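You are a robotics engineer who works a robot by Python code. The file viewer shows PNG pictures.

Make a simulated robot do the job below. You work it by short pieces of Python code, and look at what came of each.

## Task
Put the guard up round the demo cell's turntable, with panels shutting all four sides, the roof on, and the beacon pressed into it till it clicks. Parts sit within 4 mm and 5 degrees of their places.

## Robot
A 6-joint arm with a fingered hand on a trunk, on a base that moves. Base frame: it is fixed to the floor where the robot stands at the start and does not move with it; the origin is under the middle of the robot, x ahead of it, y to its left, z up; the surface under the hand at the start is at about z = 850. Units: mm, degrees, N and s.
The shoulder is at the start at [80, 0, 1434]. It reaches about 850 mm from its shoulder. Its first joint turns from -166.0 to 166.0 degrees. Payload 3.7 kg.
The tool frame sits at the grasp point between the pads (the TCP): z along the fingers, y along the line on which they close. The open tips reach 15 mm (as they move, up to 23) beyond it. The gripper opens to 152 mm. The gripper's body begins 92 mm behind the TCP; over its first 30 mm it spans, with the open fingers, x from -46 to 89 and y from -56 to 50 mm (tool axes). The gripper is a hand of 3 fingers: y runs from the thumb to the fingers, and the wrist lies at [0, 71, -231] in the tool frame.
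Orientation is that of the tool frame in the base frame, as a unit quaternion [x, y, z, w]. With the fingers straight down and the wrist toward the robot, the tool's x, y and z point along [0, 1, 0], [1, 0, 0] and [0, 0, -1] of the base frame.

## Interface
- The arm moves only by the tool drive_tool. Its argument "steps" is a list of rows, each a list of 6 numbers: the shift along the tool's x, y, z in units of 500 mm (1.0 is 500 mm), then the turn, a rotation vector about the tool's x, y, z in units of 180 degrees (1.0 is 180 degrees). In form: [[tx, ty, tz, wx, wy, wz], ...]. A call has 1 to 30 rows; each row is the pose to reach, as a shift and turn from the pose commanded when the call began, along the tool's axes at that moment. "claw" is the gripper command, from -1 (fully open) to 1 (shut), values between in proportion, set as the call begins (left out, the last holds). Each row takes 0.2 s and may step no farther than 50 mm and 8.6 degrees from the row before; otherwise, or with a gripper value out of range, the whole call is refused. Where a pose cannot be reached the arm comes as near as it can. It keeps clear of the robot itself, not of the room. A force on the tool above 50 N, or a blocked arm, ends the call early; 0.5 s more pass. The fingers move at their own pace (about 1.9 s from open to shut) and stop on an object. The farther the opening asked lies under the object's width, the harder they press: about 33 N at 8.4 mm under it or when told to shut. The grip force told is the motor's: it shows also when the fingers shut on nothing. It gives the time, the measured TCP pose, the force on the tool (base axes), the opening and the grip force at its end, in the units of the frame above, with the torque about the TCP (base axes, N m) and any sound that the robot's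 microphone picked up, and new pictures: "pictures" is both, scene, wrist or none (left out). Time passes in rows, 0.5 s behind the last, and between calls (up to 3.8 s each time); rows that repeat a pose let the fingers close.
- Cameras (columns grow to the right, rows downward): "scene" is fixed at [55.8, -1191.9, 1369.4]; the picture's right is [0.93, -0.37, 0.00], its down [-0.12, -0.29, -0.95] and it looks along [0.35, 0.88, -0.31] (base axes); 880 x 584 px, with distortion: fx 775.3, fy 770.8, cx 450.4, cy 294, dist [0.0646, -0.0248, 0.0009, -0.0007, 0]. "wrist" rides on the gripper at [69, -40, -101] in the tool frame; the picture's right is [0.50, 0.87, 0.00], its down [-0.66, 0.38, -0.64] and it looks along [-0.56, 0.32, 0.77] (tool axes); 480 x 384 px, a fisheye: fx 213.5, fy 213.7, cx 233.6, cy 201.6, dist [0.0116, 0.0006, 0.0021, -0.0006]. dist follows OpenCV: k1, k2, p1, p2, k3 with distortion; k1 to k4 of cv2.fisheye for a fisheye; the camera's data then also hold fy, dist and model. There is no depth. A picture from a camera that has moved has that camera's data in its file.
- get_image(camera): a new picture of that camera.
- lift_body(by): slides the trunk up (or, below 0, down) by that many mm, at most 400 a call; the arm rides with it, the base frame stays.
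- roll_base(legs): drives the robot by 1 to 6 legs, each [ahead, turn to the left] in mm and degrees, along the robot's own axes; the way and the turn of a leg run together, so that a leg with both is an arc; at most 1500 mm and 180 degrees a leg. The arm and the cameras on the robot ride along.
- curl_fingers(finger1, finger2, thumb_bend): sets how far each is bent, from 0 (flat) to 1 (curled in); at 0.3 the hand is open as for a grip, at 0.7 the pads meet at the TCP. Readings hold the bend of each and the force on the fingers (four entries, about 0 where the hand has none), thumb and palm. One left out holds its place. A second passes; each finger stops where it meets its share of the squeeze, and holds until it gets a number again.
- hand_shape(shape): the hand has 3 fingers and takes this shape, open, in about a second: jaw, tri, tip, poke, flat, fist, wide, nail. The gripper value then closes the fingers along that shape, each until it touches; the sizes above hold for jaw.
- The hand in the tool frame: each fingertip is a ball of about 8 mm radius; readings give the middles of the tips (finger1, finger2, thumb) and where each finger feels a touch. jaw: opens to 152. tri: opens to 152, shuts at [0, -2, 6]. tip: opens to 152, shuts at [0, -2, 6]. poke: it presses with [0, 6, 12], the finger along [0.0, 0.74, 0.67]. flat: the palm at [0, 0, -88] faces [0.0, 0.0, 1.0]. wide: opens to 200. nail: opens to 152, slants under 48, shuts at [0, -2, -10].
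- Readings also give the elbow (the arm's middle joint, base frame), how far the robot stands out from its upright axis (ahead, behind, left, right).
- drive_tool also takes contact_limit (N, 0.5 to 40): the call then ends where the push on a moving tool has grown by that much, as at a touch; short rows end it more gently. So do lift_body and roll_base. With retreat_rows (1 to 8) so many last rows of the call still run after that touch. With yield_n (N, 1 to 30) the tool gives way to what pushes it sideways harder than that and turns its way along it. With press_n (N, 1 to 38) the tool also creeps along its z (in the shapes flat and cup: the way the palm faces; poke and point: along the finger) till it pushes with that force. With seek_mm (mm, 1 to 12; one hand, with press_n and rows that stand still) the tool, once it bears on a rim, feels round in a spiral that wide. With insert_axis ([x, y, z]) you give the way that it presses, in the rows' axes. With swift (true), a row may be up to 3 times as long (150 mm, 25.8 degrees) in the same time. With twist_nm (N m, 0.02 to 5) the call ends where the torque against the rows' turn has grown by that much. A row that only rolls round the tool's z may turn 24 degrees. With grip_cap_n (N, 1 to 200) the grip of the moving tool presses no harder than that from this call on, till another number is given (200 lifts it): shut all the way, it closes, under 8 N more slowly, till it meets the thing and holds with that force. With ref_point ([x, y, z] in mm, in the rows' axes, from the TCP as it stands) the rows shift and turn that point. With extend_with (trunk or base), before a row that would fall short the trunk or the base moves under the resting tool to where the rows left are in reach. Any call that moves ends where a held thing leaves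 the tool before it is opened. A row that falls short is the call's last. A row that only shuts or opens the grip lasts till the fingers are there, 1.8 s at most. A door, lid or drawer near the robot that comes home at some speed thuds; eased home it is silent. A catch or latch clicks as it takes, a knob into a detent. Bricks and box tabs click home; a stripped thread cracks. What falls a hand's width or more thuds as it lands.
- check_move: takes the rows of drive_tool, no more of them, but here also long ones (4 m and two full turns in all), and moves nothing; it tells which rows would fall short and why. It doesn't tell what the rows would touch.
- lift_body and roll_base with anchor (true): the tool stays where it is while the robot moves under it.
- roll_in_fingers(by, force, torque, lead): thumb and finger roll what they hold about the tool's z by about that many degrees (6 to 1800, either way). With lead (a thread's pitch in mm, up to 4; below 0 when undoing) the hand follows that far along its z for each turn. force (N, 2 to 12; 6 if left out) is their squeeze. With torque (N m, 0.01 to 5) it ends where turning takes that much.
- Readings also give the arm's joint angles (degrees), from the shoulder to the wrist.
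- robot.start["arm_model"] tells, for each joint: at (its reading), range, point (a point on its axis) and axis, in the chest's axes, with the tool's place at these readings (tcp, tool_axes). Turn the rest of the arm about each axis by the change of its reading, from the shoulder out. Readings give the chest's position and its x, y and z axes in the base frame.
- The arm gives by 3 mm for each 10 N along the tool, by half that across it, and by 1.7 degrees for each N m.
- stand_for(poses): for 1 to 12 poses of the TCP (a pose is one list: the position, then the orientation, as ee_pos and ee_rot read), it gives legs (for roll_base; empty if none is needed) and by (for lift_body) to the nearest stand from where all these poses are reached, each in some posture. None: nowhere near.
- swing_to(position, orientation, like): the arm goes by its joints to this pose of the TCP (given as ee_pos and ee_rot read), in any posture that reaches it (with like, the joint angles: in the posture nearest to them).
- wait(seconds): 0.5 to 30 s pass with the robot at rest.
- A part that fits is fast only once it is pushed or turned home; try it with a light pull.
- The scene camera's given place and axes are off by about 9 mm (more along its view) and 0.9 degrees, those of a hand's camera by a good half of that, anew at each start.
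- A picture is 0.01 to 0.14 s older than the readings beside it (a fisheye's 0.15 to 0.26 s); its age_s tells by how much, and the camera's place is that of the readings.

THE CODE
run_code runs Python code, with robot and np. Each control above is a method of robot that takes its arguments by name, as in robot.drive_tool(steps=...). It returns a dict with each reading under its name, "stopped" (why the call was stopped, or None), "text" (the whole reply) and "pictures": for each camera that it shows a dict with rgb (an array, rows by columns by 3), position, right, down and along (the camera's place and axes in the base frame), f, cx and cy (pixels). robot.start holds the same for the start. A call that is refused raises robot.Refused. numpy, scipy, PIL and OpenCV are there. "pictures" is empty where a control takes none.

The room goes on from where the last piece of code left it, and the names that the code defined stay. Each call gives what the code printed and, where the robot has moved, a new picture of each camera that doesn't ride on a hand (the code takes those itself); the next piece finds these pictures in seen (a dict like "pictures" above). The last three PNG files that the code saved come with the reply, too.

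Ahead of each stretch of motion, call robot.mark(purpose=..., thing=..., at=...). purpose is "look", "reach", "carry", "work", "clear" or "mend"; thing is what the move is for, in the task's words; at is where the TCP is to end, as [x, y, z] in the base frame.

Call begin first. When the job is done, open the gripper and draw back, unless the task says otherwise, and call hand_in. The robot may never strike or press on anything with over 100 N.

Request:
begin()

```text
The code runs in /workdir/runs/start0.
clock: 0.0
ee_pos: [539.4, 262.0, 1076.3]
ee_rot: [0.707, 0.707, 0.001, 0.0]
ft_force: [0.4, 0.0, 1.0]
ft_torque: [0.02, 0.0, 0.0]
finger_gap: 151.8
finger_force: 0.0
shape: jaw
bend: [0.3, 0.3, 0.3]
finger forces: [0.1, 0.0, 0.1, 0.1, 0.0, 0.0]
fingertips: [[72.4, 41.8, 6.1], [-72.6, 42.8, 6.1], [-0.4, -84.5, 6.4]]
joint angles: [-26.3, 76.7, 0.0, 2.6, 18.3, -115.2, 28.7]
elbow: [385.1, 150.7, 1390.9]
trunk travel left (down, up): [-794.0, 46.0]
robot x, y, heading: [-0.1, -2.6, 0.0]
stands out: [671.0, 268.0, 357.0, 304.0]
chest position: [0.4, 0.3, 1435.0]
chest axes: [[1.0, 0.0, 0.0], [0.0, 1.0, -0.0001], [0.0, 0.0001, 1.0]]
at 0 s; pictures: scene
```

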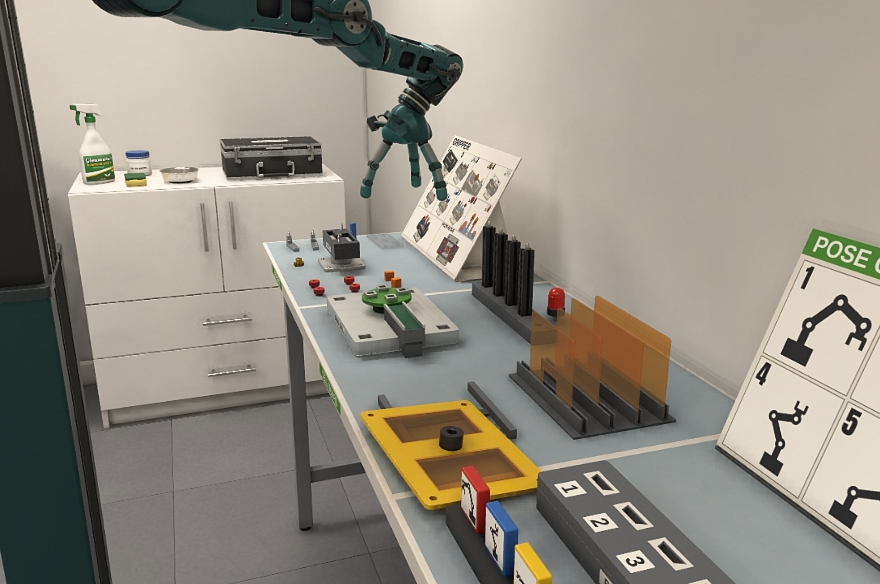

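```python
import json, numpy as np
from PIL import Image
s=robot.start
for k,v in s.items():
    if k not in('pictures','text'): print(k, v)
print(s['text'])
for c,p in s['pictures'].items():
    print(c,{k:v for k,v in p.items() if k!='rgb'})
r=robot.get_image(camera='wrist')
print(r.keys())
print(r['text'])
w=r['pictures']['wrist']
print({k:v for k,v in w.items() if k!='rgb'})
Image.fromarray(w['rgb']).resize((1440,1152),Image.LANCZOS).save('w0.png')
sc=s['pictures']['scene']
Image.fromarray(sc['rgb'][200:540,300:720]).resize((1680,1360),Image.LANCZOS).save('s0.png')
```

```text
stopped None
clock 0.0
ee_pos [539.4, 262.0, 1076.3]
ee_rot [0.707, 0.707, 0.001, 0.0]
ft_force [0.4, 0.0, 1.0]
ft_torque [0.02, 0.0, 0.0]
finger_gap 151.8
finger_force 0.0
shape jaw
bend [0.3, 0.3, 0.3]
finger forces [0.1, 0.0, 0.1, 0.1, 0.0, 0.0]
fingertips [[72.4, 41.8, 6.1], [-72.6, 42.8, 6.1], [-0.4, -84.5, 6.4]]
joint angles [-26.3, 76.7, 0.0, 2.6, 18.3, -115.2, 28.7]
elbow [385.1, 150.7, 1390.9]
trunk travel left (down, up) [-794.0, 46.0]
robot x, y, heading [-0.1, -2.6, 0.0]
stands out [671.0, 268.0, 357.0, 304.0]
chest position [0.4, 0.3, 1435.0]
chest axes [[1.0, 0.0, 0.0], [0.0, 1.0, -0.0001], [0.0, 0.0001, 1.0]]
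arm_model {'at': [-26.29, 76.74, 0.0, 2.65, 18.33, -115.17, 28.75], 'range': [[-164.0, 164.0], [-66.0, 124.0], [0.0, 0.0], [2.0, 147.0], [-164.0, 164.0], [-115.0, 55.0], [-172.0, 172.0]], 'point': [[79.9, -0.1, 98.3], [79.9, -0.1, 0.1], [169.3, 44.0, -23.4], [385.0, 150.6, -44.1], [453.0, 184.2, -93.9], [609.8, 261.6, -126.7], [564.8, 261.6, -180.3]], 'axis': [[0.0, 0.0001, -1.0], [0.4429, -0.8966, -0.0001], [0.0, 0.0, 0.0], [0.4429, -0.8966, -0.0001], [0.8813, 0.4353, -0.1841], [0.3685, -0.8767, -0.3092], [-0.6426, 0.0001, -0.7662]], 'slides': [False, False, False, False, False, False, False], 'tcp': [539.2, 261.7, -357.3], 'tool_axes': [[0.0, 1.0, 0.0001], [1.0, 0.0, 0.0002], [0.0002, 0.0001, -1.0]]}
clock: 0.0
ee_pos: [539.4, 262.0, 1076.3]
ee_rot: [0.707, 0.707, 0.001, 0.0]
ft_force: [0.4, 0.0, 1.0]
ft_torque: [0.02, 0.0, 0.0]
finger_gap: 151.8
finger_force: 0.0
shape: jaw
bend: [0.3, 0.3, 0.3]
finger forces: [0.1, 0.0, 0.1, 0.1, 0.0, 0.0]
fingertips: [[72.4, 41.8, 6.1], [-72.6, 42.8, 6.1], [-0.4, -84.5, 6.4]]
joint angles: [-26.3, 76.7, 0.0, 2.6, 18.3, -115.2, 28.7]
elbow: [385.1, 150.7, 1390.9]
trunk travel left (down, up): [-794.0, 46.0]
robot x, y, heading: [-0.1, -2.6, 0.0]
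stands out: [671.0, 268.0, 357.0, 304.0]
chest position: [0.4, 0.3, 1435.0]
chest axes: [[1.0, 0.0, 0.0], [0.0, 1.0, -0.0001], [0.0, 0.0001, 1.0]]
scene {'position': array([   55.8, -1191.9,  1369.4]), 'right': array([ 0.929 , -0.3701,  0.    ]), 'down': array([-0.1162, -0.2915, -0.9495]), 'along': array([ 0.3515,  0.882 , -0.3138]), 'f': 775.3, 'cx': 450.4, 'cy': 294.0, 'fy': 770.8, 'dist': array([ 0.0646, -0.0248,  0.0009, -0.0007,  0.    ]), 'model': 'radial', 'age_s': 0.023}
wrist {'position': array([ 500.5,  331.7, 1177.1]), 'right': array([8.659e-01, 5.002e-01, 6.000e-04]), 'down': array([ 0.3821, -0.6622,  0.6446]), 'along': array([ 0.3228, -0.558 , -0.7645]), 'f': 213.5, 'cx': 233.6, 'cy': 201.6, 'fy': 213.7, 'dist': array([ 0.0116,  0.0006,  0.0021, -0.0006]), 'model': 'fisheye', 'age_s': 0.175}
dict_keys(['stopped', 'text', 'taken', 'pictures'])
taken
{'position': array([ 500.5,  331.7, 1177.1]), 'right': array([8.659e-01, 5.002e-01, 6.000e-04]), 'down': array([ 0.3821, -0.6622,  0.6446]), 'along': array([ 0.3228, -0.558 , -0.7645]), 'f': 213.5, 'cx': 233.6, 'cy': 201.6, 'fy': 213.7, 'dist': array([ 0.0116,  0.0006,  0.0021, -0.0006]), 'model': 'fisheye', 'age_s': 0.175}
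at 0 s; pictures: w0.png, s0.png
```

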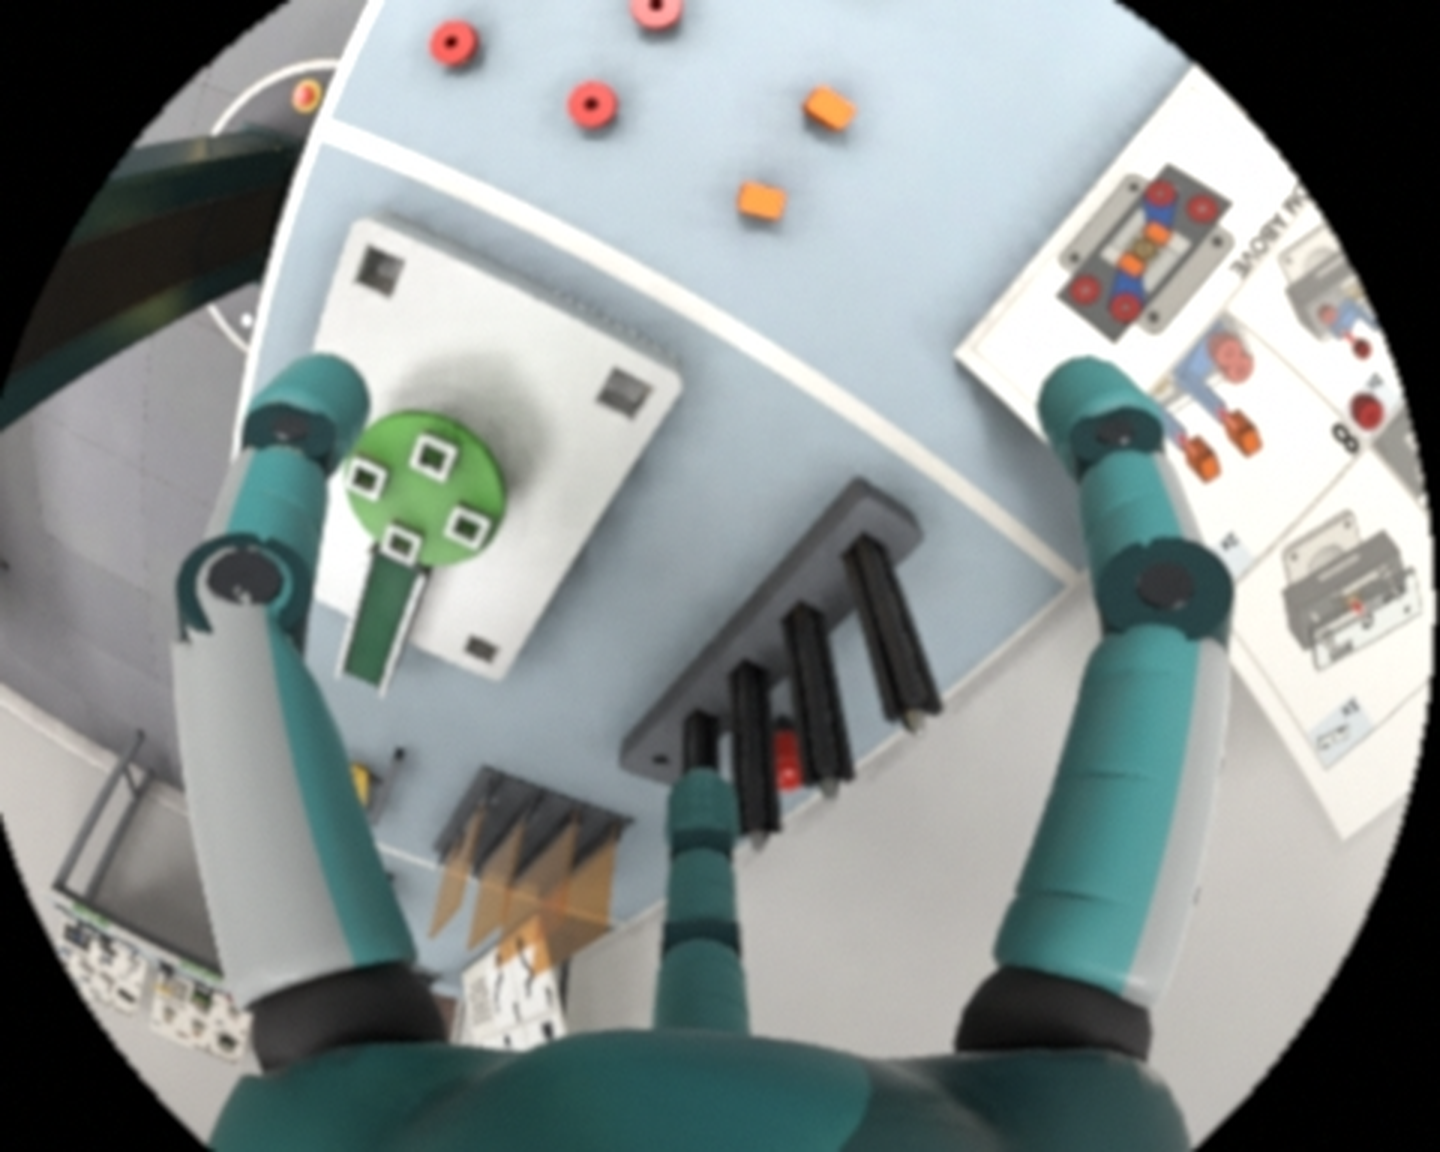

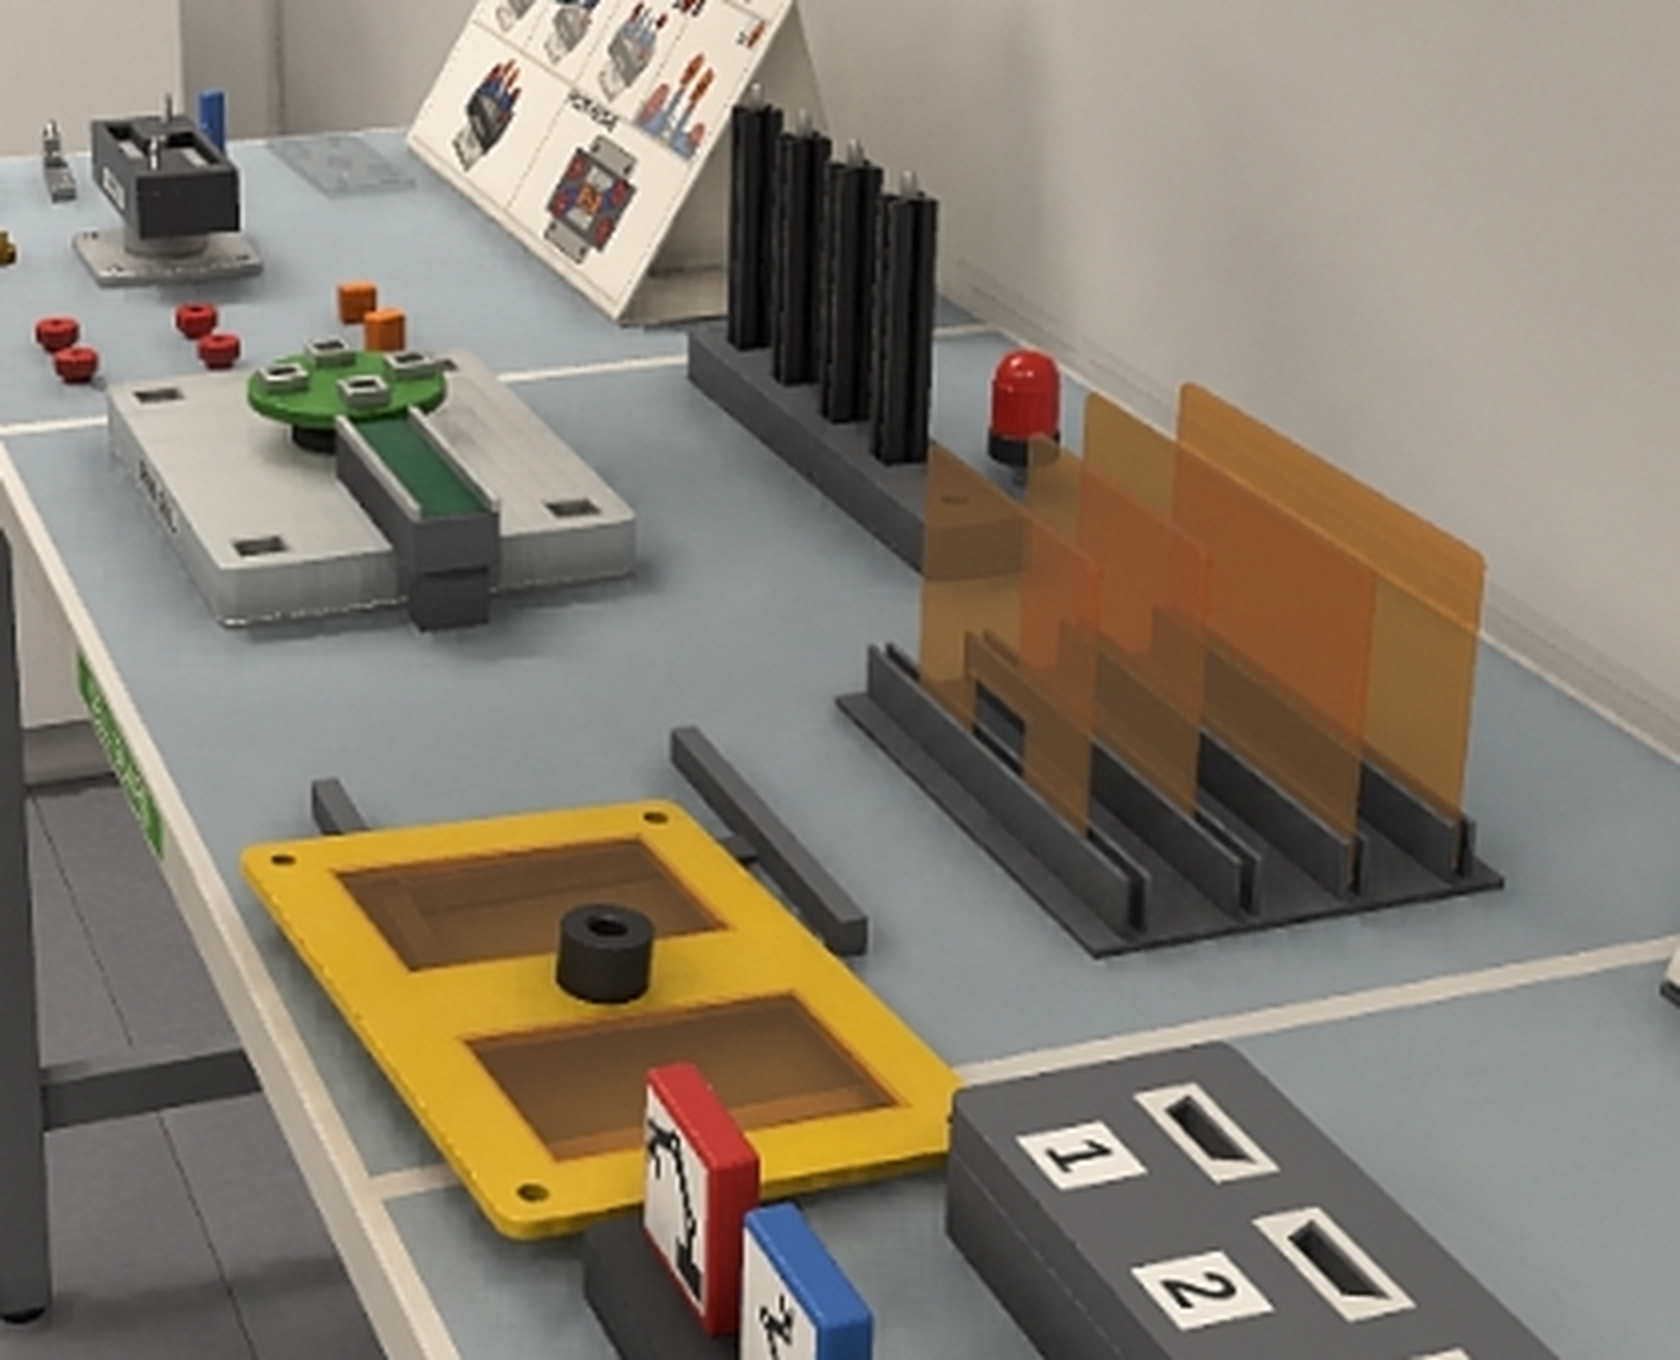

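```python
import cv2, pickle
from scipy.spatial.transform import Rotation as Rot
from scipy.optimize import least_squares
from PIL import ImageDraw
np.set_printoptions(precision=2,suppress=True,linewidth=150)
def camR(p): 
    M=np.array([p['right'],p['down'],p['along']],float)
    U,_,V=np.linalg.svd(M); return U@V
def Kof(p): return np.array([[p['f'],0,p['cx']],[0,p['fy'],p['cy']],[0,0,1.]])
def proj(p,X):
    X=np.atleast_2d(np.array(X,float)); Y=(X-p['position'])@camR(p).T
    if p['model']=='fisheye':
        r=np.hypot(Y[:,0],Y[:,1]); th=np.arctan2(r,Y[:,2]); k=p['dist']
        td=th*(1+k[0]*th**2+k[1]*th**4+k[2]*th**6+k[3]*th**8)
        s=td/np.maximum(r,1e-9)
        return np.c_[p['f']*Y[:,0]*s+p['cx'],p['fy']*Y[:,1]*s+p['cy']]
    x=Y[:,0]/Y[:,2];y=Y[:,1]/Y[:,2];k1,k2,p1,p2,k3=p['dist'];r2=x*x+y*y
    d=1+k1*r2+k2*r2**2+k3*r2**3
    xd=x*d+2*p1*x*y+p2*(r2+2*x*x); yd=y*d+p1*(r2+2*y*y)+2*p2*x*y
    return np.c_[p['f']*xd+p['cx'],p['fy']*yd+p['cy']]
def ray(p,uv):
    uv=np.atleast_2d(np.array(uv,float))
    if p['model']=='fisheye':
        x=(uv[:,0]-p['cx'])/p['f'];y=(uv[:,1]-p['cy'])/p['fy'];td=np.hypot(x,y);th=td.copy();k=p['dist']
        for _ in range(20): th=td/(1+k[0]*th**2+k[1]*th**4+k[2]*th**6+k[3]*th**8)
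        s=np.sin(th)/np.maximum(td,1e-9); d=np.c_[x*s,y*s,np.cos(th)]
    else:
        u=cv2.undistortPoints(uv[:,None,:],Kof(p),np.array(p['dist']))[:,0]; d=np.c_[u,np.ones(len(u))]; d/=np.linalg.norm(d,axis=1)[:,None]
    return d@camR(p)
def onz(p,uv,z):
    d=ray(p,uv); t=(z-p['position'][2])/d[:,2]; return p['position']+d*t[:,None]
def tri(obs):
    A=np.zeros((3,3));b=np.zeros(3)
    for p,uv in obs:
        d=ray(p,uv)[0];M=np.eye(3)-np.outer(d,d);A+=M;b+=M@p['position']
    X=np.linalg.solve(A,b)
    return X,[np.round(proj(p,X)[0]-uv,1) for p,uv in obs]
def grab(cam,n=6):
    ps=[robot.get_image(camera=cam)['pictures'][cam] for _ in range(n)]
    p=dict(ps[-1]); p['rgb']=np.mean([q['rgb'].astype(float) for q in ps],0).round().astype(np.uint8); return p
def zoom(p,box,name,k=None,gamma=1.0,pts=None,lines=None,step=10):
    x0,y0,x1,y1=box
    if k is None: k=max(1,int(min(1400/(x1-x0),1200/(y1-y0))))
    a=p['rgb'][y0:y1,x0:x1]
    if gamma!=1: a=(255*(a/255.)**gamma).astype(np.uint8)
    im=Image.fromarray(a).resize(((x1-x0)*k,(y1-y0)*k),Image.BICUBIC); d=ImageDraw.Draw(im)
    T=lambda u,v:((u-x0+.5)*k,(v-y0+.5)*k)
    for u in range((x0//step+1)*step,x1,step):
        X,_=T(u,0); d.line([(X,0),(X,8)],fill=(255,255,0)); d.text((X-8,10),str(u),fill=(255,255,0),stroke_width=1,stroke_fill=(0,0,0))
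    for v in range((y0//step+1)*step,y1,step):
        _,Y=T(0,v); d.line([(0,Y),(8,Y)],fill=(255,255,0)); d.text((10,Y-5),str(v),fill=(255,255,0),stroke_width=1,stroke_fill=(0,0,0))
    if pts is not None:
        for u,v in proj(p,pts):
            X,Y=T(u,v); d.ellipse([X-3,Y-3,X+3,Y+3],outline=(255,0,255),width=2)
    if lines is not None:
        for L in lines:
            L=np.array(L,float); P=np.concatenate([np.linspace(L[i],L[i+1],8) for i in range(len(L)-1)])
            d.line([T(u,v) for u,v in proj(p,P)],fill=(0,255,255),width=1)
    im.save(name)
S0=grab('scene',8); W0=grab('wrist',8)
zoom(S0,(460,215,590,355),'a.png',gamma=0.55)
zoom(S0,(315,270,475,370),'b.png')
zoom(S0,(500,280,690,450),'c.png',gamma=0.8)
```

```text
at 0 s; pictures: a.png, b.png, c.png
```

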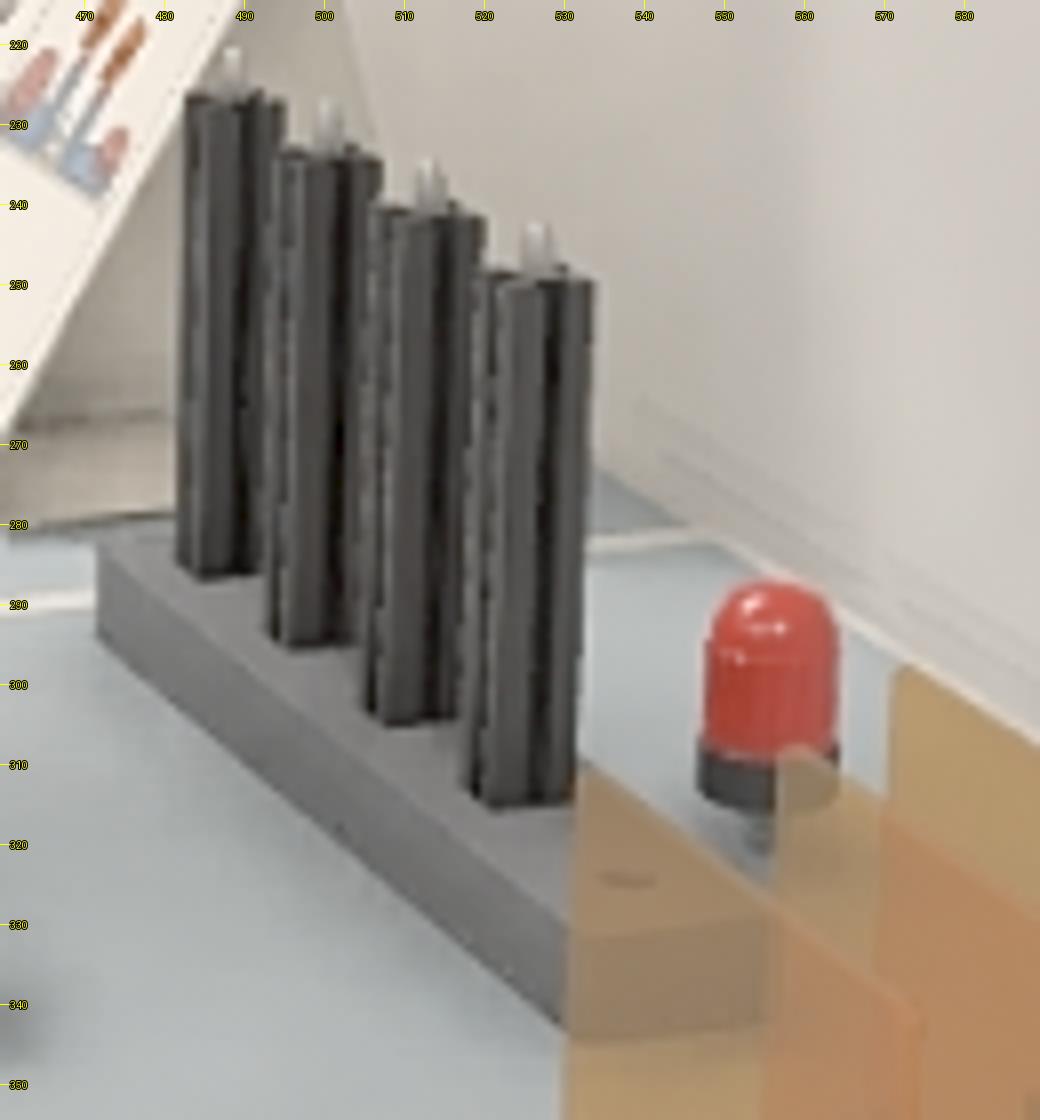

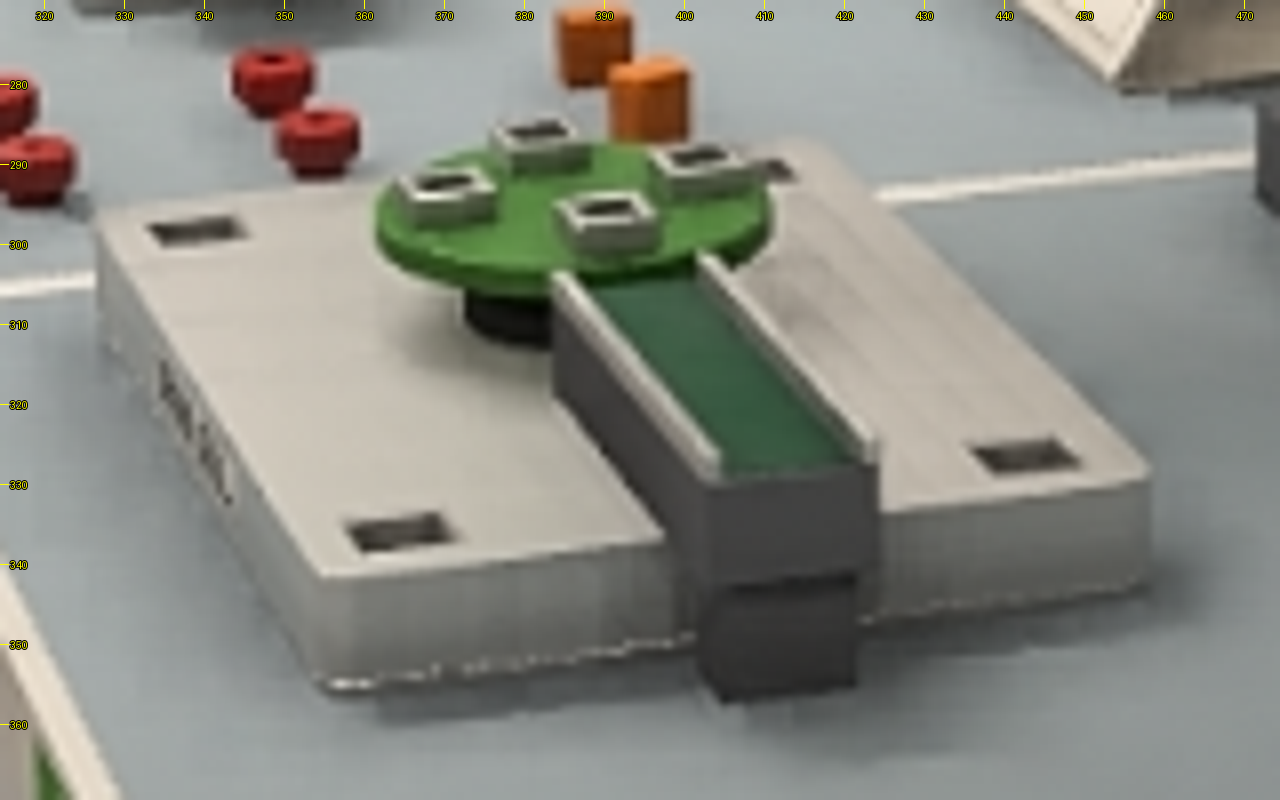

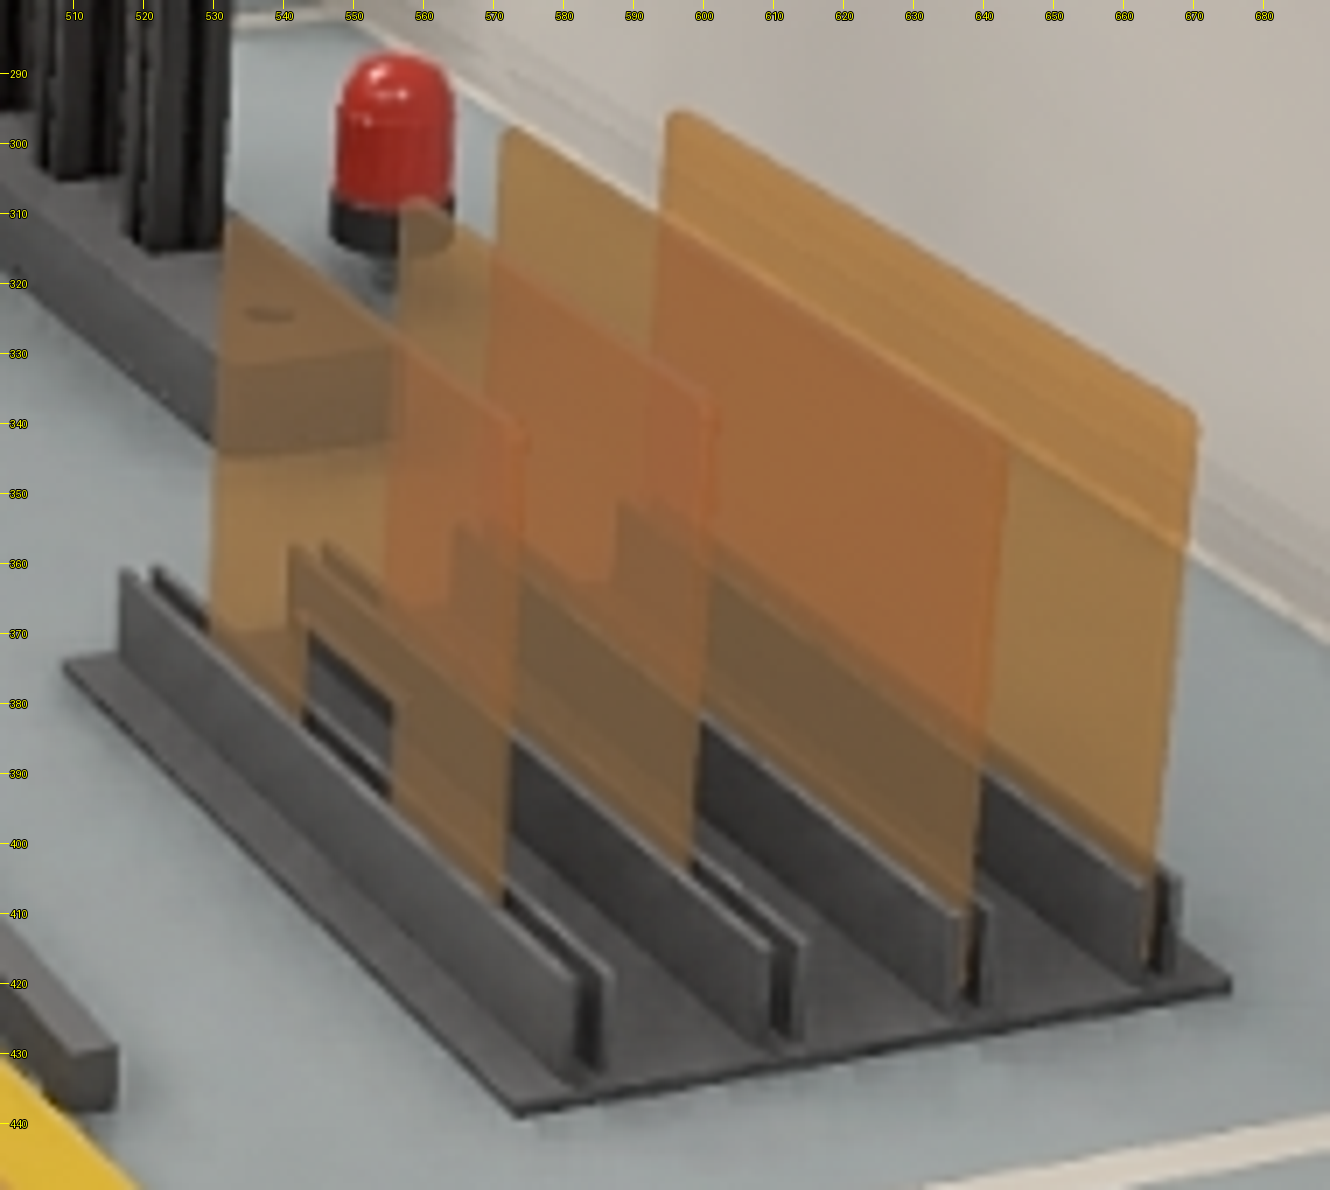

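```python
zoom(W0,(90,60,240,240),'a.png')
zoom(W0,(195,150,325,295),'b.png',gamma=0.6)
zoom(S0,(350,370,560,520),'c.png')
```

```text
at 0 s; pictures: a.png, b.png, c.png
```

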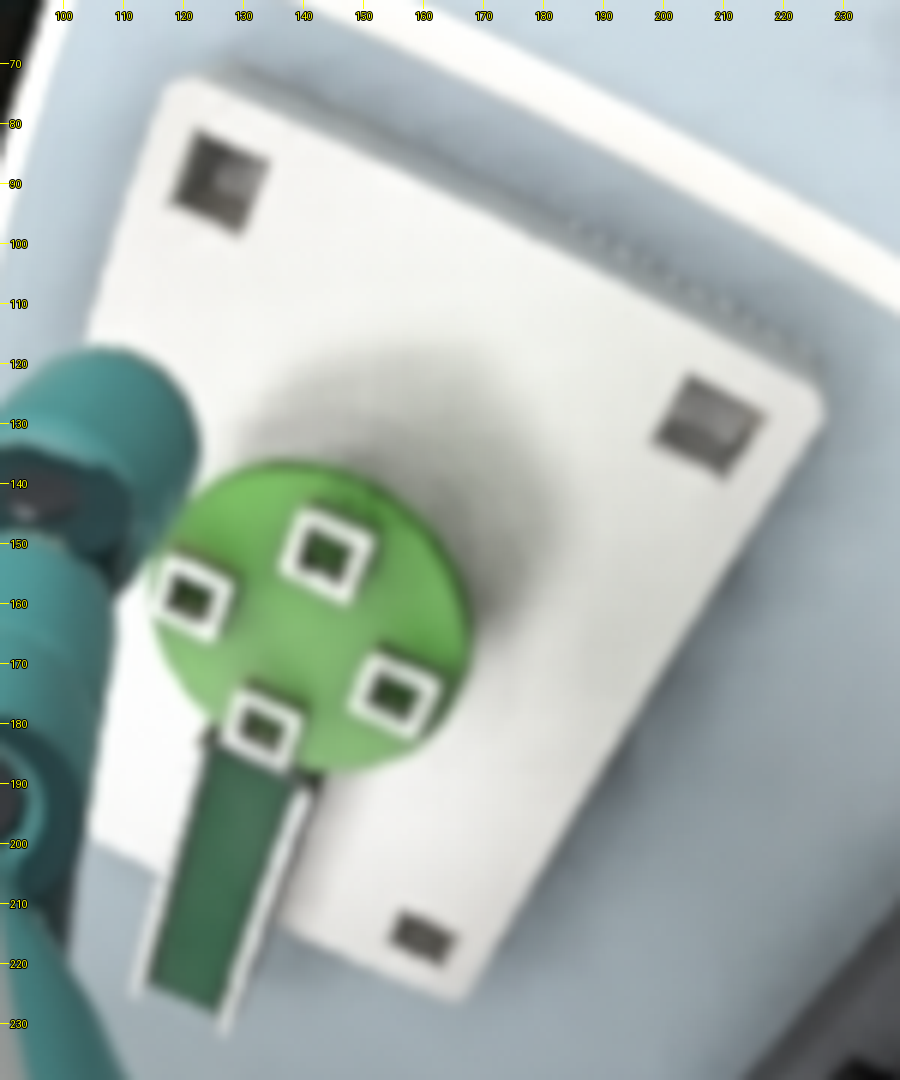

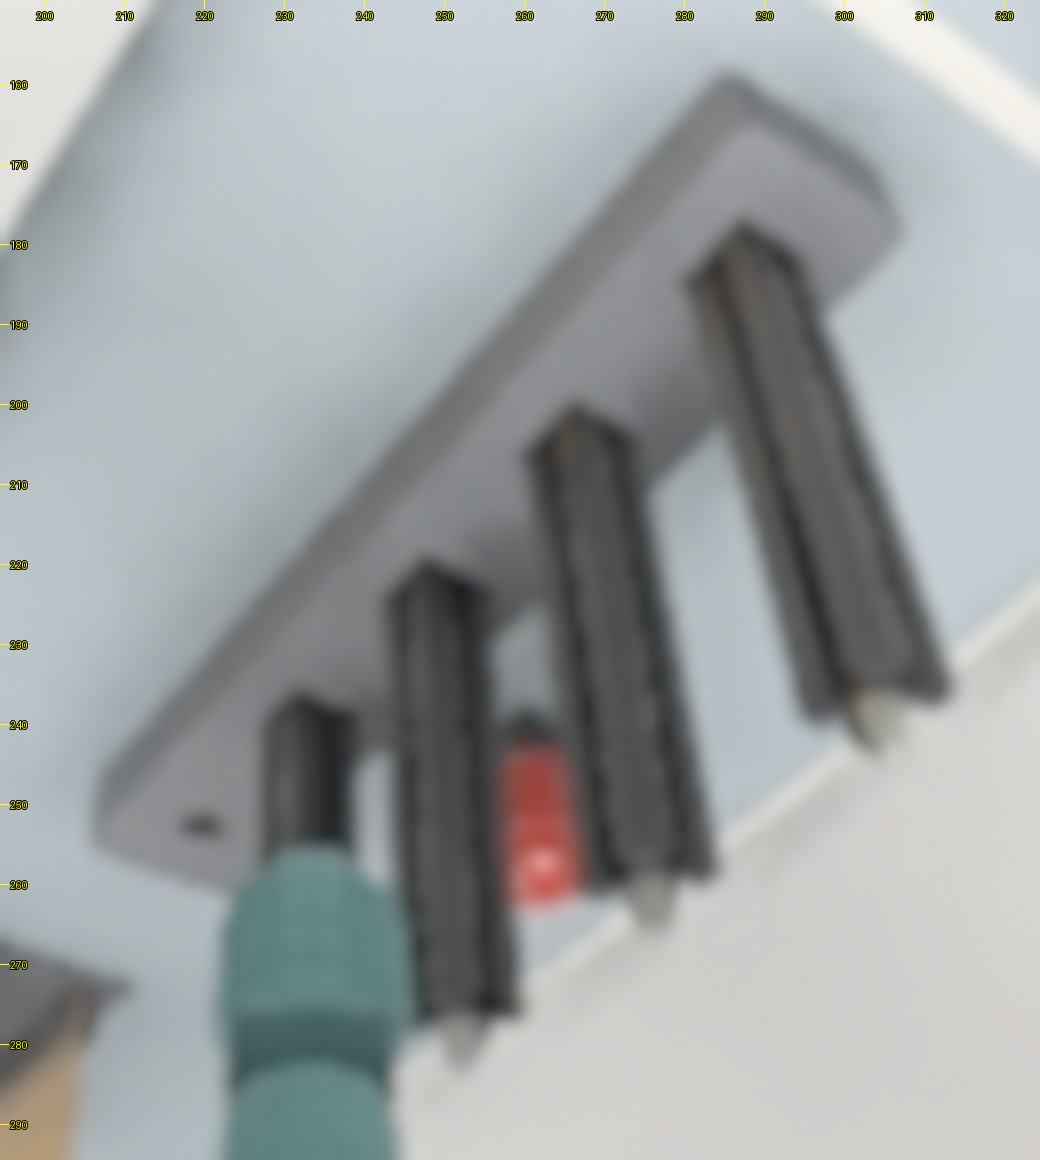

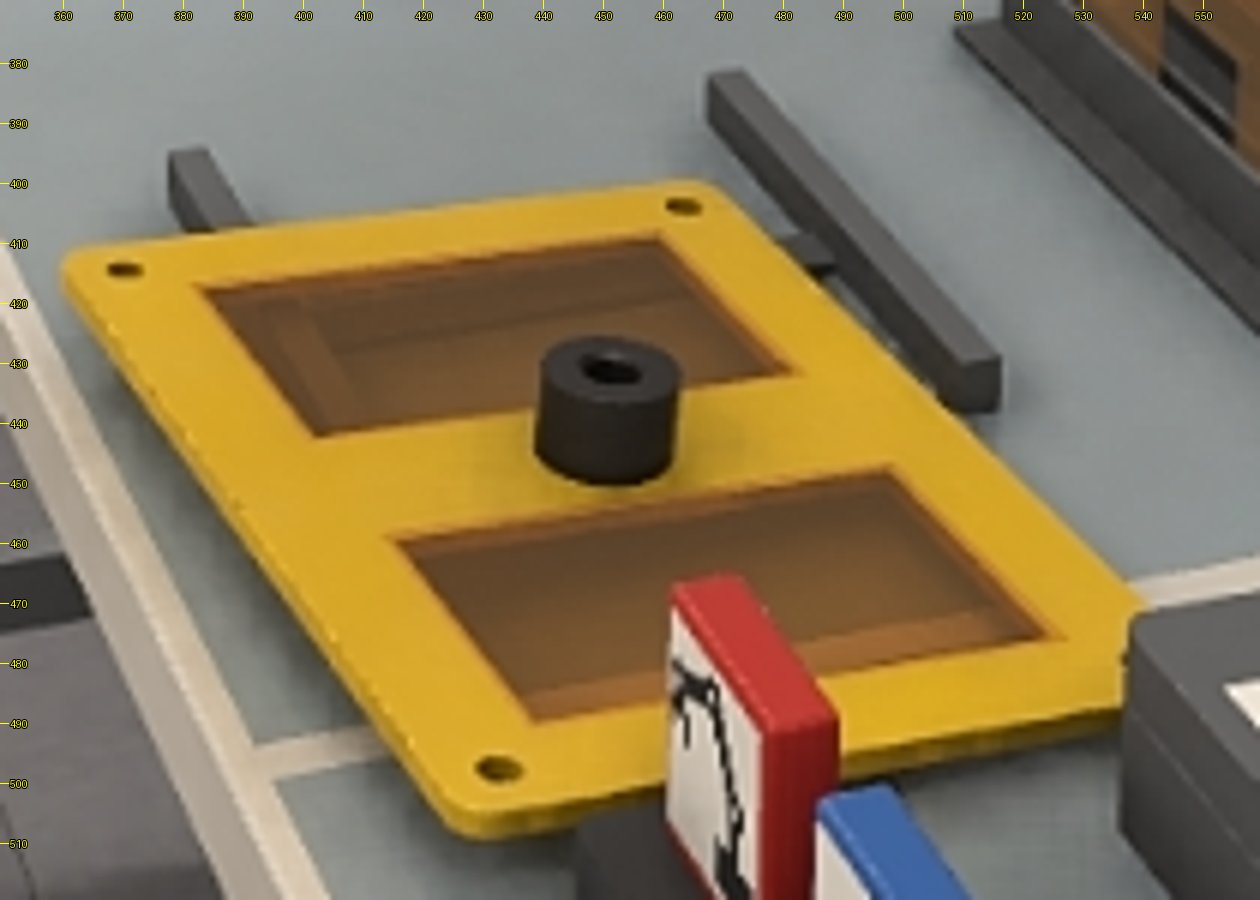

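```python
def px(box,k,X,Y): return np.array([box[0]+X/k-.5,box[1]+Y/k-.5])
wa=lambda X,Y:px((90,60),6,X,Y); wb=lambda X,Y:px((195,150),8,X,Y)
sa=lambda X,Y:px((460,215),8,X,Y); sb=lambda X,Y:px((315,270),8,X,Y); scc=lambda X,Y:px((500,280),7,X,Y); sr=lambda X,Y:px((350,370),6,X,Y)
pairs={'A':(wa(219,183),sb(197,230)),'C':(wa(423,938),sb(1026,455)),
'nestN':(wa(327,556),sb(541,132)),'nestW':(wa(190,598),sb(445,184)),'nestE':(wa(395,693),sb(703,156)),'nestS':(wa(262,729),sb(606,208)),
'pin1':(wb(880,752),sa(233,48)),'pin2':(wb(655,928),sa(330,100)),'pin3':(wb(463,1066),sa(430,160)),
'hole':(wb(201,825),sa(627,879)),'beac':(wb(542,880),sa(772,600)),
'holdNW':(wb(752,125),sa(97,545)),'holdSW':(wb(92,845),sa(572,935))}
for k,(a,b) in pairs.items(): print(k,*tri([(W0,a),(S0,b)]))
for z in (850,875,880):
    print(z,'W',onz(W0,[wa(219,183),wa(709,425.5),wa(423,938)],z).ravel())
    print(z,'S',onz(S0,[sb(197,230),sb(1026,455),sb(400,532)],z).ravel())
print('roof holes',onz(S0,[sr(125,270),sr(683,206),sr(499,768)],865))
print('rack',onz(S0,[scc(63,665),scc(518,1108),scc(1232,980)],853))
print('beacon foot',onz(S0,[sa(760,850)],850))
```

```text
A [387.36 221.64 885.68] [array([-1. , -0.7]), array([1. , 0.2])]
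C [518.06   9.87 882.37] [array([0.7, 0.7]), array([-1. ,  0.4])]
nestN [454.94 160.65 921.41] [array([0.1, 0.1]), array([-0.1,  0. ])]
nestW [423.73 132.58 920.69] [array([-0.2, -0.1]), array([0.2, 0. ])]
nestE [483.75 130.53 920.69] [array([0.9, 0.7]), array([-0.9,  0.1])]
nestS [452.36 102.36 920.57] [array([0.2, 0.2]), array([-0.2,  0. ])]
pin1 [ 687.36  195.85 1017.36] [array([2.5, 3.8]), array([-1.8,  2.3])]
pin2 [ 686.84  137.69 1016.7 ] [array([2.1, 3.5]), array([-1.9,  2.5])]
pin3 [ 684.99   78.03 1015.97] [array([1.7, 2.8]), array([-1.7,  2.3])]
hole [680.09 -40.48 879.45] [array([0.9, 1.3]), array([-1.6,  1.3])]
beac [752.1   26.21 915.74] [array([1.1, 1.7]), array([-1.6,  1.7])]
holdNW [666.42 227.14 882.59] [array([1.1, 1.3]), array([-1.1,  0.7])]
holdSW [654.89 -65.11 879.51] [array([0.5, 0.7]), array([-0.9,  0.7])]
850 W [375.69 207.72 850.   527.14 202.19 850.   517.94 -24.25 850.  ]
850 S [410.26 327.95 850.   551.32  90.84 850.   400.22  97.34 850.  ]
875 W [385.23 217.19 875.   525.1  212.08 875.   516.61   2.95 875.  ]
875 S [393.19 254.8  875.   527.47  29.1  875.   383.65  35.28 875.  ]
880 W [387.13 219.09 880.   524.69 214.06 880.   516.34   8.39 880.  ]
880 S [389.78 240.17 880.   522.7   16.75 880.   380.33  22.87 880.  ]
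roof holes [[ 315.4  -236.52  865.  ]
 [ 449.56 -254.28  865.  ]
 [ 324.33 -463.    865.  ]]
rack [[ 567.25 -161.29  853.  ]
 [ 558.14 -381.44  853.  ]
 [ 719.61 -387.24  853.  ]]
beacon foot [[762.96  39.98 850.  ]]
at 0 s; pictures: none, as the robot has not moved
```

```python
AM=robot.start['arm_model']
q0=np.array(AM['at']);PT=np.array(AM['point']);AX=np.array(AM['axis']);RG=np.array(AM['range'])
T0=np.array(AM['tcp']);R0=np.array(AM['tool_axes']).T
def fk(q,chest=(0,0,1434),full=False):
    R=np.eye(3);t=np.zeros(3);pts=[]
    for i in range(7):
        pts.append(R@PT[i]+t+chest)
        if i==2: continue
        Ri=Rot.from_rotvec(AX[i]/np.linalg.norm(AX[i])*np.radians(q[i]-q0[i])).as_matrix()
        ti=PT[i]-Ri@PT[i]; t=R@ti+t; R=R@Ri
    if full: return R@T0+t+chest,R@R0,np.array(pts)
    return R@T0+t+chest,R@R0
def Ryaw(psi,tilt=None):
    a=np.radians(psi); y=np.array([np.cos(a),np.sin(a),0]); z=np.array([0,0,-1.]); return np.c_[np.cross(y,z),y,z]
idx=[0,1,3,4,5,6]
def ik(P,R,qs,chest=(0,0,1434)):
    def f(x):
        q=np.zeros(7);q[idx]=x;p,r=fk(q,np.array(chest));return np.r_[p-P,300*Rot.from_matrix(r@R.T).as_rotvec()]
    x0=np.clip(np.array(qs)[idx],RG[idx,0]+.01,RG[idx,1]-.01)
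    s=least_squares(f,x0,bounds=(RG[idx,0],RG[idx,1]),max_nfev=60);q=np.zeros(7);q[idx]=s.x
    return q,np.linalg.norm(s.fun)
places={'post1':(686,196,990),'post1up':(686,196,1060),'post4':(680,19,990),'A':(387,219,990),'Aup':(387,219,1120),'D':(379,13,990),'Dup':(379,13,1120),'C':(517,8,1120),'rack1':(580,-272,960),'rack4':(700,-277,960),'rack4up':(700,-277,1130),'roof':(390,-360,880),'beacon':(760,35,900),'top':(452,113,1100)}
import time;t0=time.time()
for k,P in places.items():
    out={}
    for sgn in(1,-1):
        q=q0.copy(); q[0]=-np.degrees(np.arctan2(P[1],P[0]-80)); q[3]=30;q[1]=80;q[4]=0;q[5]=-90;q[6]=0
        for psi in range(0,181,30):
            q,e=ik(np.array(P,float),Ryaw(sgn*psi),q); out[sgn*psi]=e
    print(k,' '.join(f'{a}:{"ok" if out[a]<1 else int(out[a])}' for a in sorted(out)))
print(time.time()-t0)
```

```text
post1 -180:86 -150:ok -120:14 -90:38 -60:65 -30:87 0:100 30:102 60:91 90:70 120:43 150:18 180:1
post1up -180:96 -150:14 -120:ok -90:22 -60:50 -30:73 0:87 30:88 60:77 90:55 120:27 150:1 180:13
post4 -180:36 -150:20 -120:ok -90:25 -60:50 -30:68 0:75 30:70 60:53 90:28 120:1 150:18 180:28
A -180:244 -150:198 -120:187 -90:163 -60:135 -30:110 0:92 30:84 60:88 90:102 120:125 150:153 180:179
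Aup -180:287 -150:232 -120:220 -90:198 -60:170 -30:144 0:145 30:155 60:149 90:141 120:159 150:188 180:213
D -180:250 -150:238 -120:212 -90:184 -60:160 -30:144 0:139 30:142 60:157 90:180 120:207 150:234 180:248
Dup -180:289 -150:277 -120:253 -90:225 -60:205 -30:209 0:216 30:210 60:204 90:220 120:248 150:274 180:287
C -180:183 -150:172 -120:149 -90:120 -60:94 -30:97 0:109 30:98 60:93 90:118 120:147 150:171 180:182
rack1 -180:34 -150:12 -120:11 -90:36 -60:53 -30:60 0:55 30:38 60:14 90:10 120:32 150:42 180:129
rack4 -180:46 -150:64 -120:89 -90:114 -60:133 -30:141 0:138 30:123 60:99 90:74 120:52 150:41 180:113
rack4up -180:10 -150:29 -120:56 -90:83 -60:104 -30:114 0:109 30:93 60:67 90:39 120:16 150:5 180:127
roof -180:54 -150:29 -120:5 -90:11 -60:20 -30:19 0:6 30:11 60:36 90:61 120:75 150:107 180:54
beacon -180:69 -150:71 -120:89 -90:113 -60:136 -30:153 0:160 30:156 60:140 90:118 120:93 150:74 180:65
top -180:236 -150:213 -120:195 -90:168 -60:140 -30:124 0:132 30:133 60:124 90:137 120:164 150:192 180:212
9.46077585220337
at 0 s; pictures: none, as the robot has not moved
```

```python
WT=R0.T@(PT[5]-T0)
def rv(a,d): return Rot.from_rotvec(a/np.linalg.norm(a)*np.radians(d)).as_matrix()
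hdir=np.array([np.cos(np.radians(-q0[0])),np.sin(np.radians(-q0[0])),0])
SH=np.array([79.9,-0.1,0.1])
u_=PT[3]-SH; f_=PT[5]-PT[3]
L1=np.hypot(u_@hdir,u_[2]);a1=np.degrees(np.arctan2(u_[2],u_@hdir))-q0[1]
L2=np.hypot(f_@hdir,f_[2]);a2=np.degrees(np.arctan2(f_[2],f_@hdir))-q0[1]-q0[3]
print(WT,L1,L2,a1,a2)
wrap=lambda a:(a+180)%360-180
def sang(u,v,ax):
    u=u-ax*(u@ax);v=v-ax*(v@ax);return np.degrees(np.arctan2(np.cross(u,v)@ax,u@v))
AXn=np.array([a/max(np.linalg.norm(a),1e-9) for a in AX])
def ika(P,R,chest=(0,0,1435),head=0):
    H=rv(np.array([0,0,1.]),-head)
    W=H@(np.array(P)+R@WT-np.array(chest))-SH; R=H@R
    az=np.degrees(np.arctan2(W[1],W[0]));r=np.hypot(W[0],W[1]);D=np.hypot(r,W[2])
    c=(D*D-L1*L1-L2*L2)/(2*L1*L2)
    if abs(c)>1: return []
    e=np.degrees(np.arccos(c)); up=np.degrees(np.arctan2(W[2],r))-np.degrees(np.arctan2(L2*np.sin(np.radians(e)),L1+L2*c))
    q=np.zeros(7);q[0]=-az;q[1]=up-a1;q[3]=up+e-a2-q[1]
    R3=rv(AX[0],q[0]-q0[0])@rv(AX[1],q[1]-q0[1])@rv(AX[3],q[3]-q0[3])
    M=R3.T@R@R0.T; v=M@AXn[6]; b=np.degrees(np.arccos(np.clip(v@AXn[4],-1,1))); out=[]
    for sg in(-1,1):
        qq=q.copy();qq[5]=sg*b; R6=rv(AX[5],qq[5]-q0[5]); qq[4]=wrap(q0[4]+sang(R6@AXn[6],v,AXn[4]))
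        N=(rv(AX[4],qq[4]-q0[4])@R6).T@M; qq[6]=wrap(q0[6]+sang(AXn[5],N@AXn[5],AXn[6])); out.append(qq)
    return out
def margin(q): return np.min(np.minimum(q[idx]-RG[idx,0],RG[idx,1]-q[idx]))
print(ika([539.4,262,1076.3],Ryaw(0)))
for k,P in places.items():
    row=[]
    for psi in range(0,360,30):
        s=ika(P,Ryaw(psi)); row.append(f'{psi}:'+('far' if not s else f'{margin(s[0]):.0f}'))
    print(k.ljust(8),' '.join(row))
for psi in range(0,360,30): print(psi,ika(places['top'],Ryaw(psi))[0])
```

```text
[  -0.08   70.65 -230.59] 343.14740207932687 263.96741774871657 -84.14069464896613 -97.62513526706702
[array([ -26.3 ,   67.82,    0.  ,   22.9 ,   20.57, -125.86,   33.14]), array([ -26.3 ,   67.82,    0.  ,   22.9 , -159.44,  125.86, -146.87])]
post1    0:far 30:far 60:far 90:far 120:far 150:far 180:far 210:far 240:far 270:far 300:far 330:far
post1up  0:far 30:far 60:far 90:far 120:far 150:far 180:15 210:7 240:23 270:far 300:far 330:far
post4    0:far 30:far 60:far 90:far 120:far 150:33 180:-6 210:28 240:20 270:far 300:far 330:far
A        0:-30 30:-38 60:-34 90:-22 120:-7 150:9 180:23 210:-2 240:16 270:15 300:-1 330:-17
Aup      0:-45 30:-59 60:-51 90:-35 120:-21 150:-10 180:-2 210:-5 240:-0 270:-6 300:-17 330:-30
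D        0:-46 30:-40 60:-26 90:-10 120:6 150:16 180:-5 210:16 240:9 270:-8 300:-24 330:-38
Dup      0:-59 30:-50 60:-37 90:-25 120:-15 150:-9 180:-7 210:-9 240:-14 270:-23 300:-35 330:-48
C        0:-50 30:-43 60:-28 90:-14 120:-2 150:6 180:-7 210:6 240:-2 270:-13 300:-27 330:-42
rack1    0:far 30:far 60:far 90:37 120:32 150:-6 180:28 210:40 240:far 270:far 300:far 330:far
rack4    0:far 30:far 60:far 90:far 120:far 150:far 180:far 210:far 240:far 270:far 300:far 330:far
rack4up  0:far 30:far 60:far 90:far 120:far 150:far 180:far 210:far 240:far 270:far 300:far 330:far
roof     0:far 30:21 60:33 90:45 120:7 150:19 180:44 210:29 240:20 270:far 300:far 330:far
beacon   0:far 30:far 60:far 90:far 120:far 150:far 180:far 210:far 240:far 270:far 300:far 330:far
top      0:-51 30:-53 60:-39 90:-24 120:-10 150:-0 180:3 210:1 240:1 270:-9 300:-22 330:-37
0 [ -14.32   37.61    0.     93.22   42.65 -166.43   52.91]
30 [ -18.9    37.76    0.     92.9   -36.04 -167.85  -43.97]
60 [ -23.15   35.69    0.     97.18  -61.24 -153.91  -88.43]
90 [ -26.28   31.94    0.    104.82  -61.16 -138.85 -111.02]
120 [ -27.36   27.44    0.    113.87  -51.98 -125.4  -129.99]
150 [ -25.53   23.26    0.    122.08  -35.79 -115.03 -148.84]
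180 [ -20.58   20.6     0.    127.19  -13.84 -109.11 -168.57]
210 [ -14.06   20.42    0.    127.52   10.74 -108.74  171.14]
240 [  -8.77   22.8     0.    122.97   33.27 -114.02  151.3 ]
270 [  -6.51   26.84    0.    115.04   50.3  -123.91  132.37]
300 [  -7.26   31.37    0.    105.98   60.43 -137.04  113.53]
330 [ -10.17   35.27    0.     98.03   61.97 -151.99   91.8 ]
at 0 s; pictures: none, as the robot has not moved
```

```python
def onplane(p,uv,P0,n):
    d=ray(p,uv);n=np.array(n,float);t=((np.array(P0)-p['position'])@n)/(d@n);return p['position']+d*t[:,None]
nb=onz(S0,[scc(592,1072),scc(782,1040),scc(970,1008),scc(1160,975)],853);print(nb)
fb=onz(S0,[scc(120,652),scc(575,1075)],853);print(fb)
dy=fb[0]-fb[1];dy/=np.linalg.norm(dy);nn=np.array([dy[1],-dy[0],0]);print(dy)
for i,(a,b) in enumerate([((223,203),(527,425)),((400,190),(718,398)),((500,120),(1010,452)),((668,103),(1200,410))]):
    print(i,onplane(S0,[scc(*a),scc(*b)],nb[i],nn).ravel())
print('notch',onplane(S0,[scc(308,632),scc(393,705)],nb[0],nn).ravel(),'rail',onplane(S0,[scc(592,975)],nb[0],nn))
def okm(P,psi,sh):
    R=Ryaw(psi);ch=np.array(sh)-[80,0,0];W=np.array(P)+R@WT-sh;D=np.linalg.norm(W)
    s=ika(P,R,ch)
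    if not s: return -(D-600)/2,0
    q=s[0];return min(margin(q),(603-D)/2),np.sign(q[6])
posts=[(686,196),(685,137),(683,78),(681,19)];socks=[(387,219),(525,214),(517,8),(379,13)]
def search(poses,xs,ys,zs,top=3):
    res=[]
    for x in xs:
        for y in ys:
            for z in zs:
                m=99;sg=set()
                for P,psi in poses:
                    a,b=okm(P,psi,np.array([x,y,z],float));m=min(m,a);sg.add(b)
                    if m<-12:break
                if 1 in sg and -1 in sg: m=min(m,-10)
                res.append((round(float(m),1),x,y,z))
    return sorted(res)[::-1][:top]
for psi in (133,148,163,178,208,223,238,268):
    poses=[((*p,z),psi) for p in [posts[0],posts[3]]+socks for z in(990,1040)]
    print(psi,'y0',search(poses,range(80,201,20),[0],range(1380,1481,25),1),'any',search(poses,range(60,201,30),range(-150,151,50),range(1380,1481,50),2))
```

```text
[[ 578.99 -374.12  853.  ]
 [ 620.87 -376.34  853.  ]
 [ 663.34 -378.4   853.  ]
 [ 707.43 -380.23  853.  ]]
[[ 582.71 -159.54  853.  ]
 [ 575.26 -373.97  853.  ]]
[0.03 1.   0.  ]
0 [ 585.11 -197.93  976.    580.33 -335.62  975.33]
1 [ 626.94 -201.61  974.83  622.21 -337.76  975.78]
2 [ 670.6  -169.63  975.87  663.4  -376.68  972.8 ]
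3 [ 714.74 -169.98  974.7   707.57 -376.26  975.07]
notch [ 583.43 -246.33  893.72  582.05 -286.01  893.69] rail [[ 579.06 -372.05  873.16]]
133 y0 [(-7.0, 140, 0, 1480)] any [(4.7, 120, 150, 1480), (2.6, 150, 150, 1480)]
148 y0 [(1.0, 140, 0, 1480)] any [(6.2, 120, 100, 1480), (4.5, 150, 100, 1480)]
163 y0 [(4.9, 140, 0, 1480)] any [(3.6, 150, 0, 1480), (2.4, 180, -50, 1480)]
178 y0 [(-4.5, 200, 0, 1480)] any [(4.7, 180, -100, 1480), (2.9, 180, -150, 1430)]
208 y0 [(-10.0, 200, 0, 1480)] any [(6.1, 120, 150, 1480), (5.0, 150, 150, 1480)]
223 y0 [(-2.3, 80, 0, 1405)] any [(4.6, 120, 100, 1480), (2.8, 120, 50, 1480)]
238 y0 [(7.2, 140, 0, 1480)] any [(7.0, 150, 0, 1480), (3.6, 180, 0, 1480)]
268 y0 [(-10.0, 140, 0, 1480)] any [(-3.0, 180, -50, 1480), (-4.8, 180, -100, 1480)]
at 0 s; pictures: none, as the robot has not moved
```

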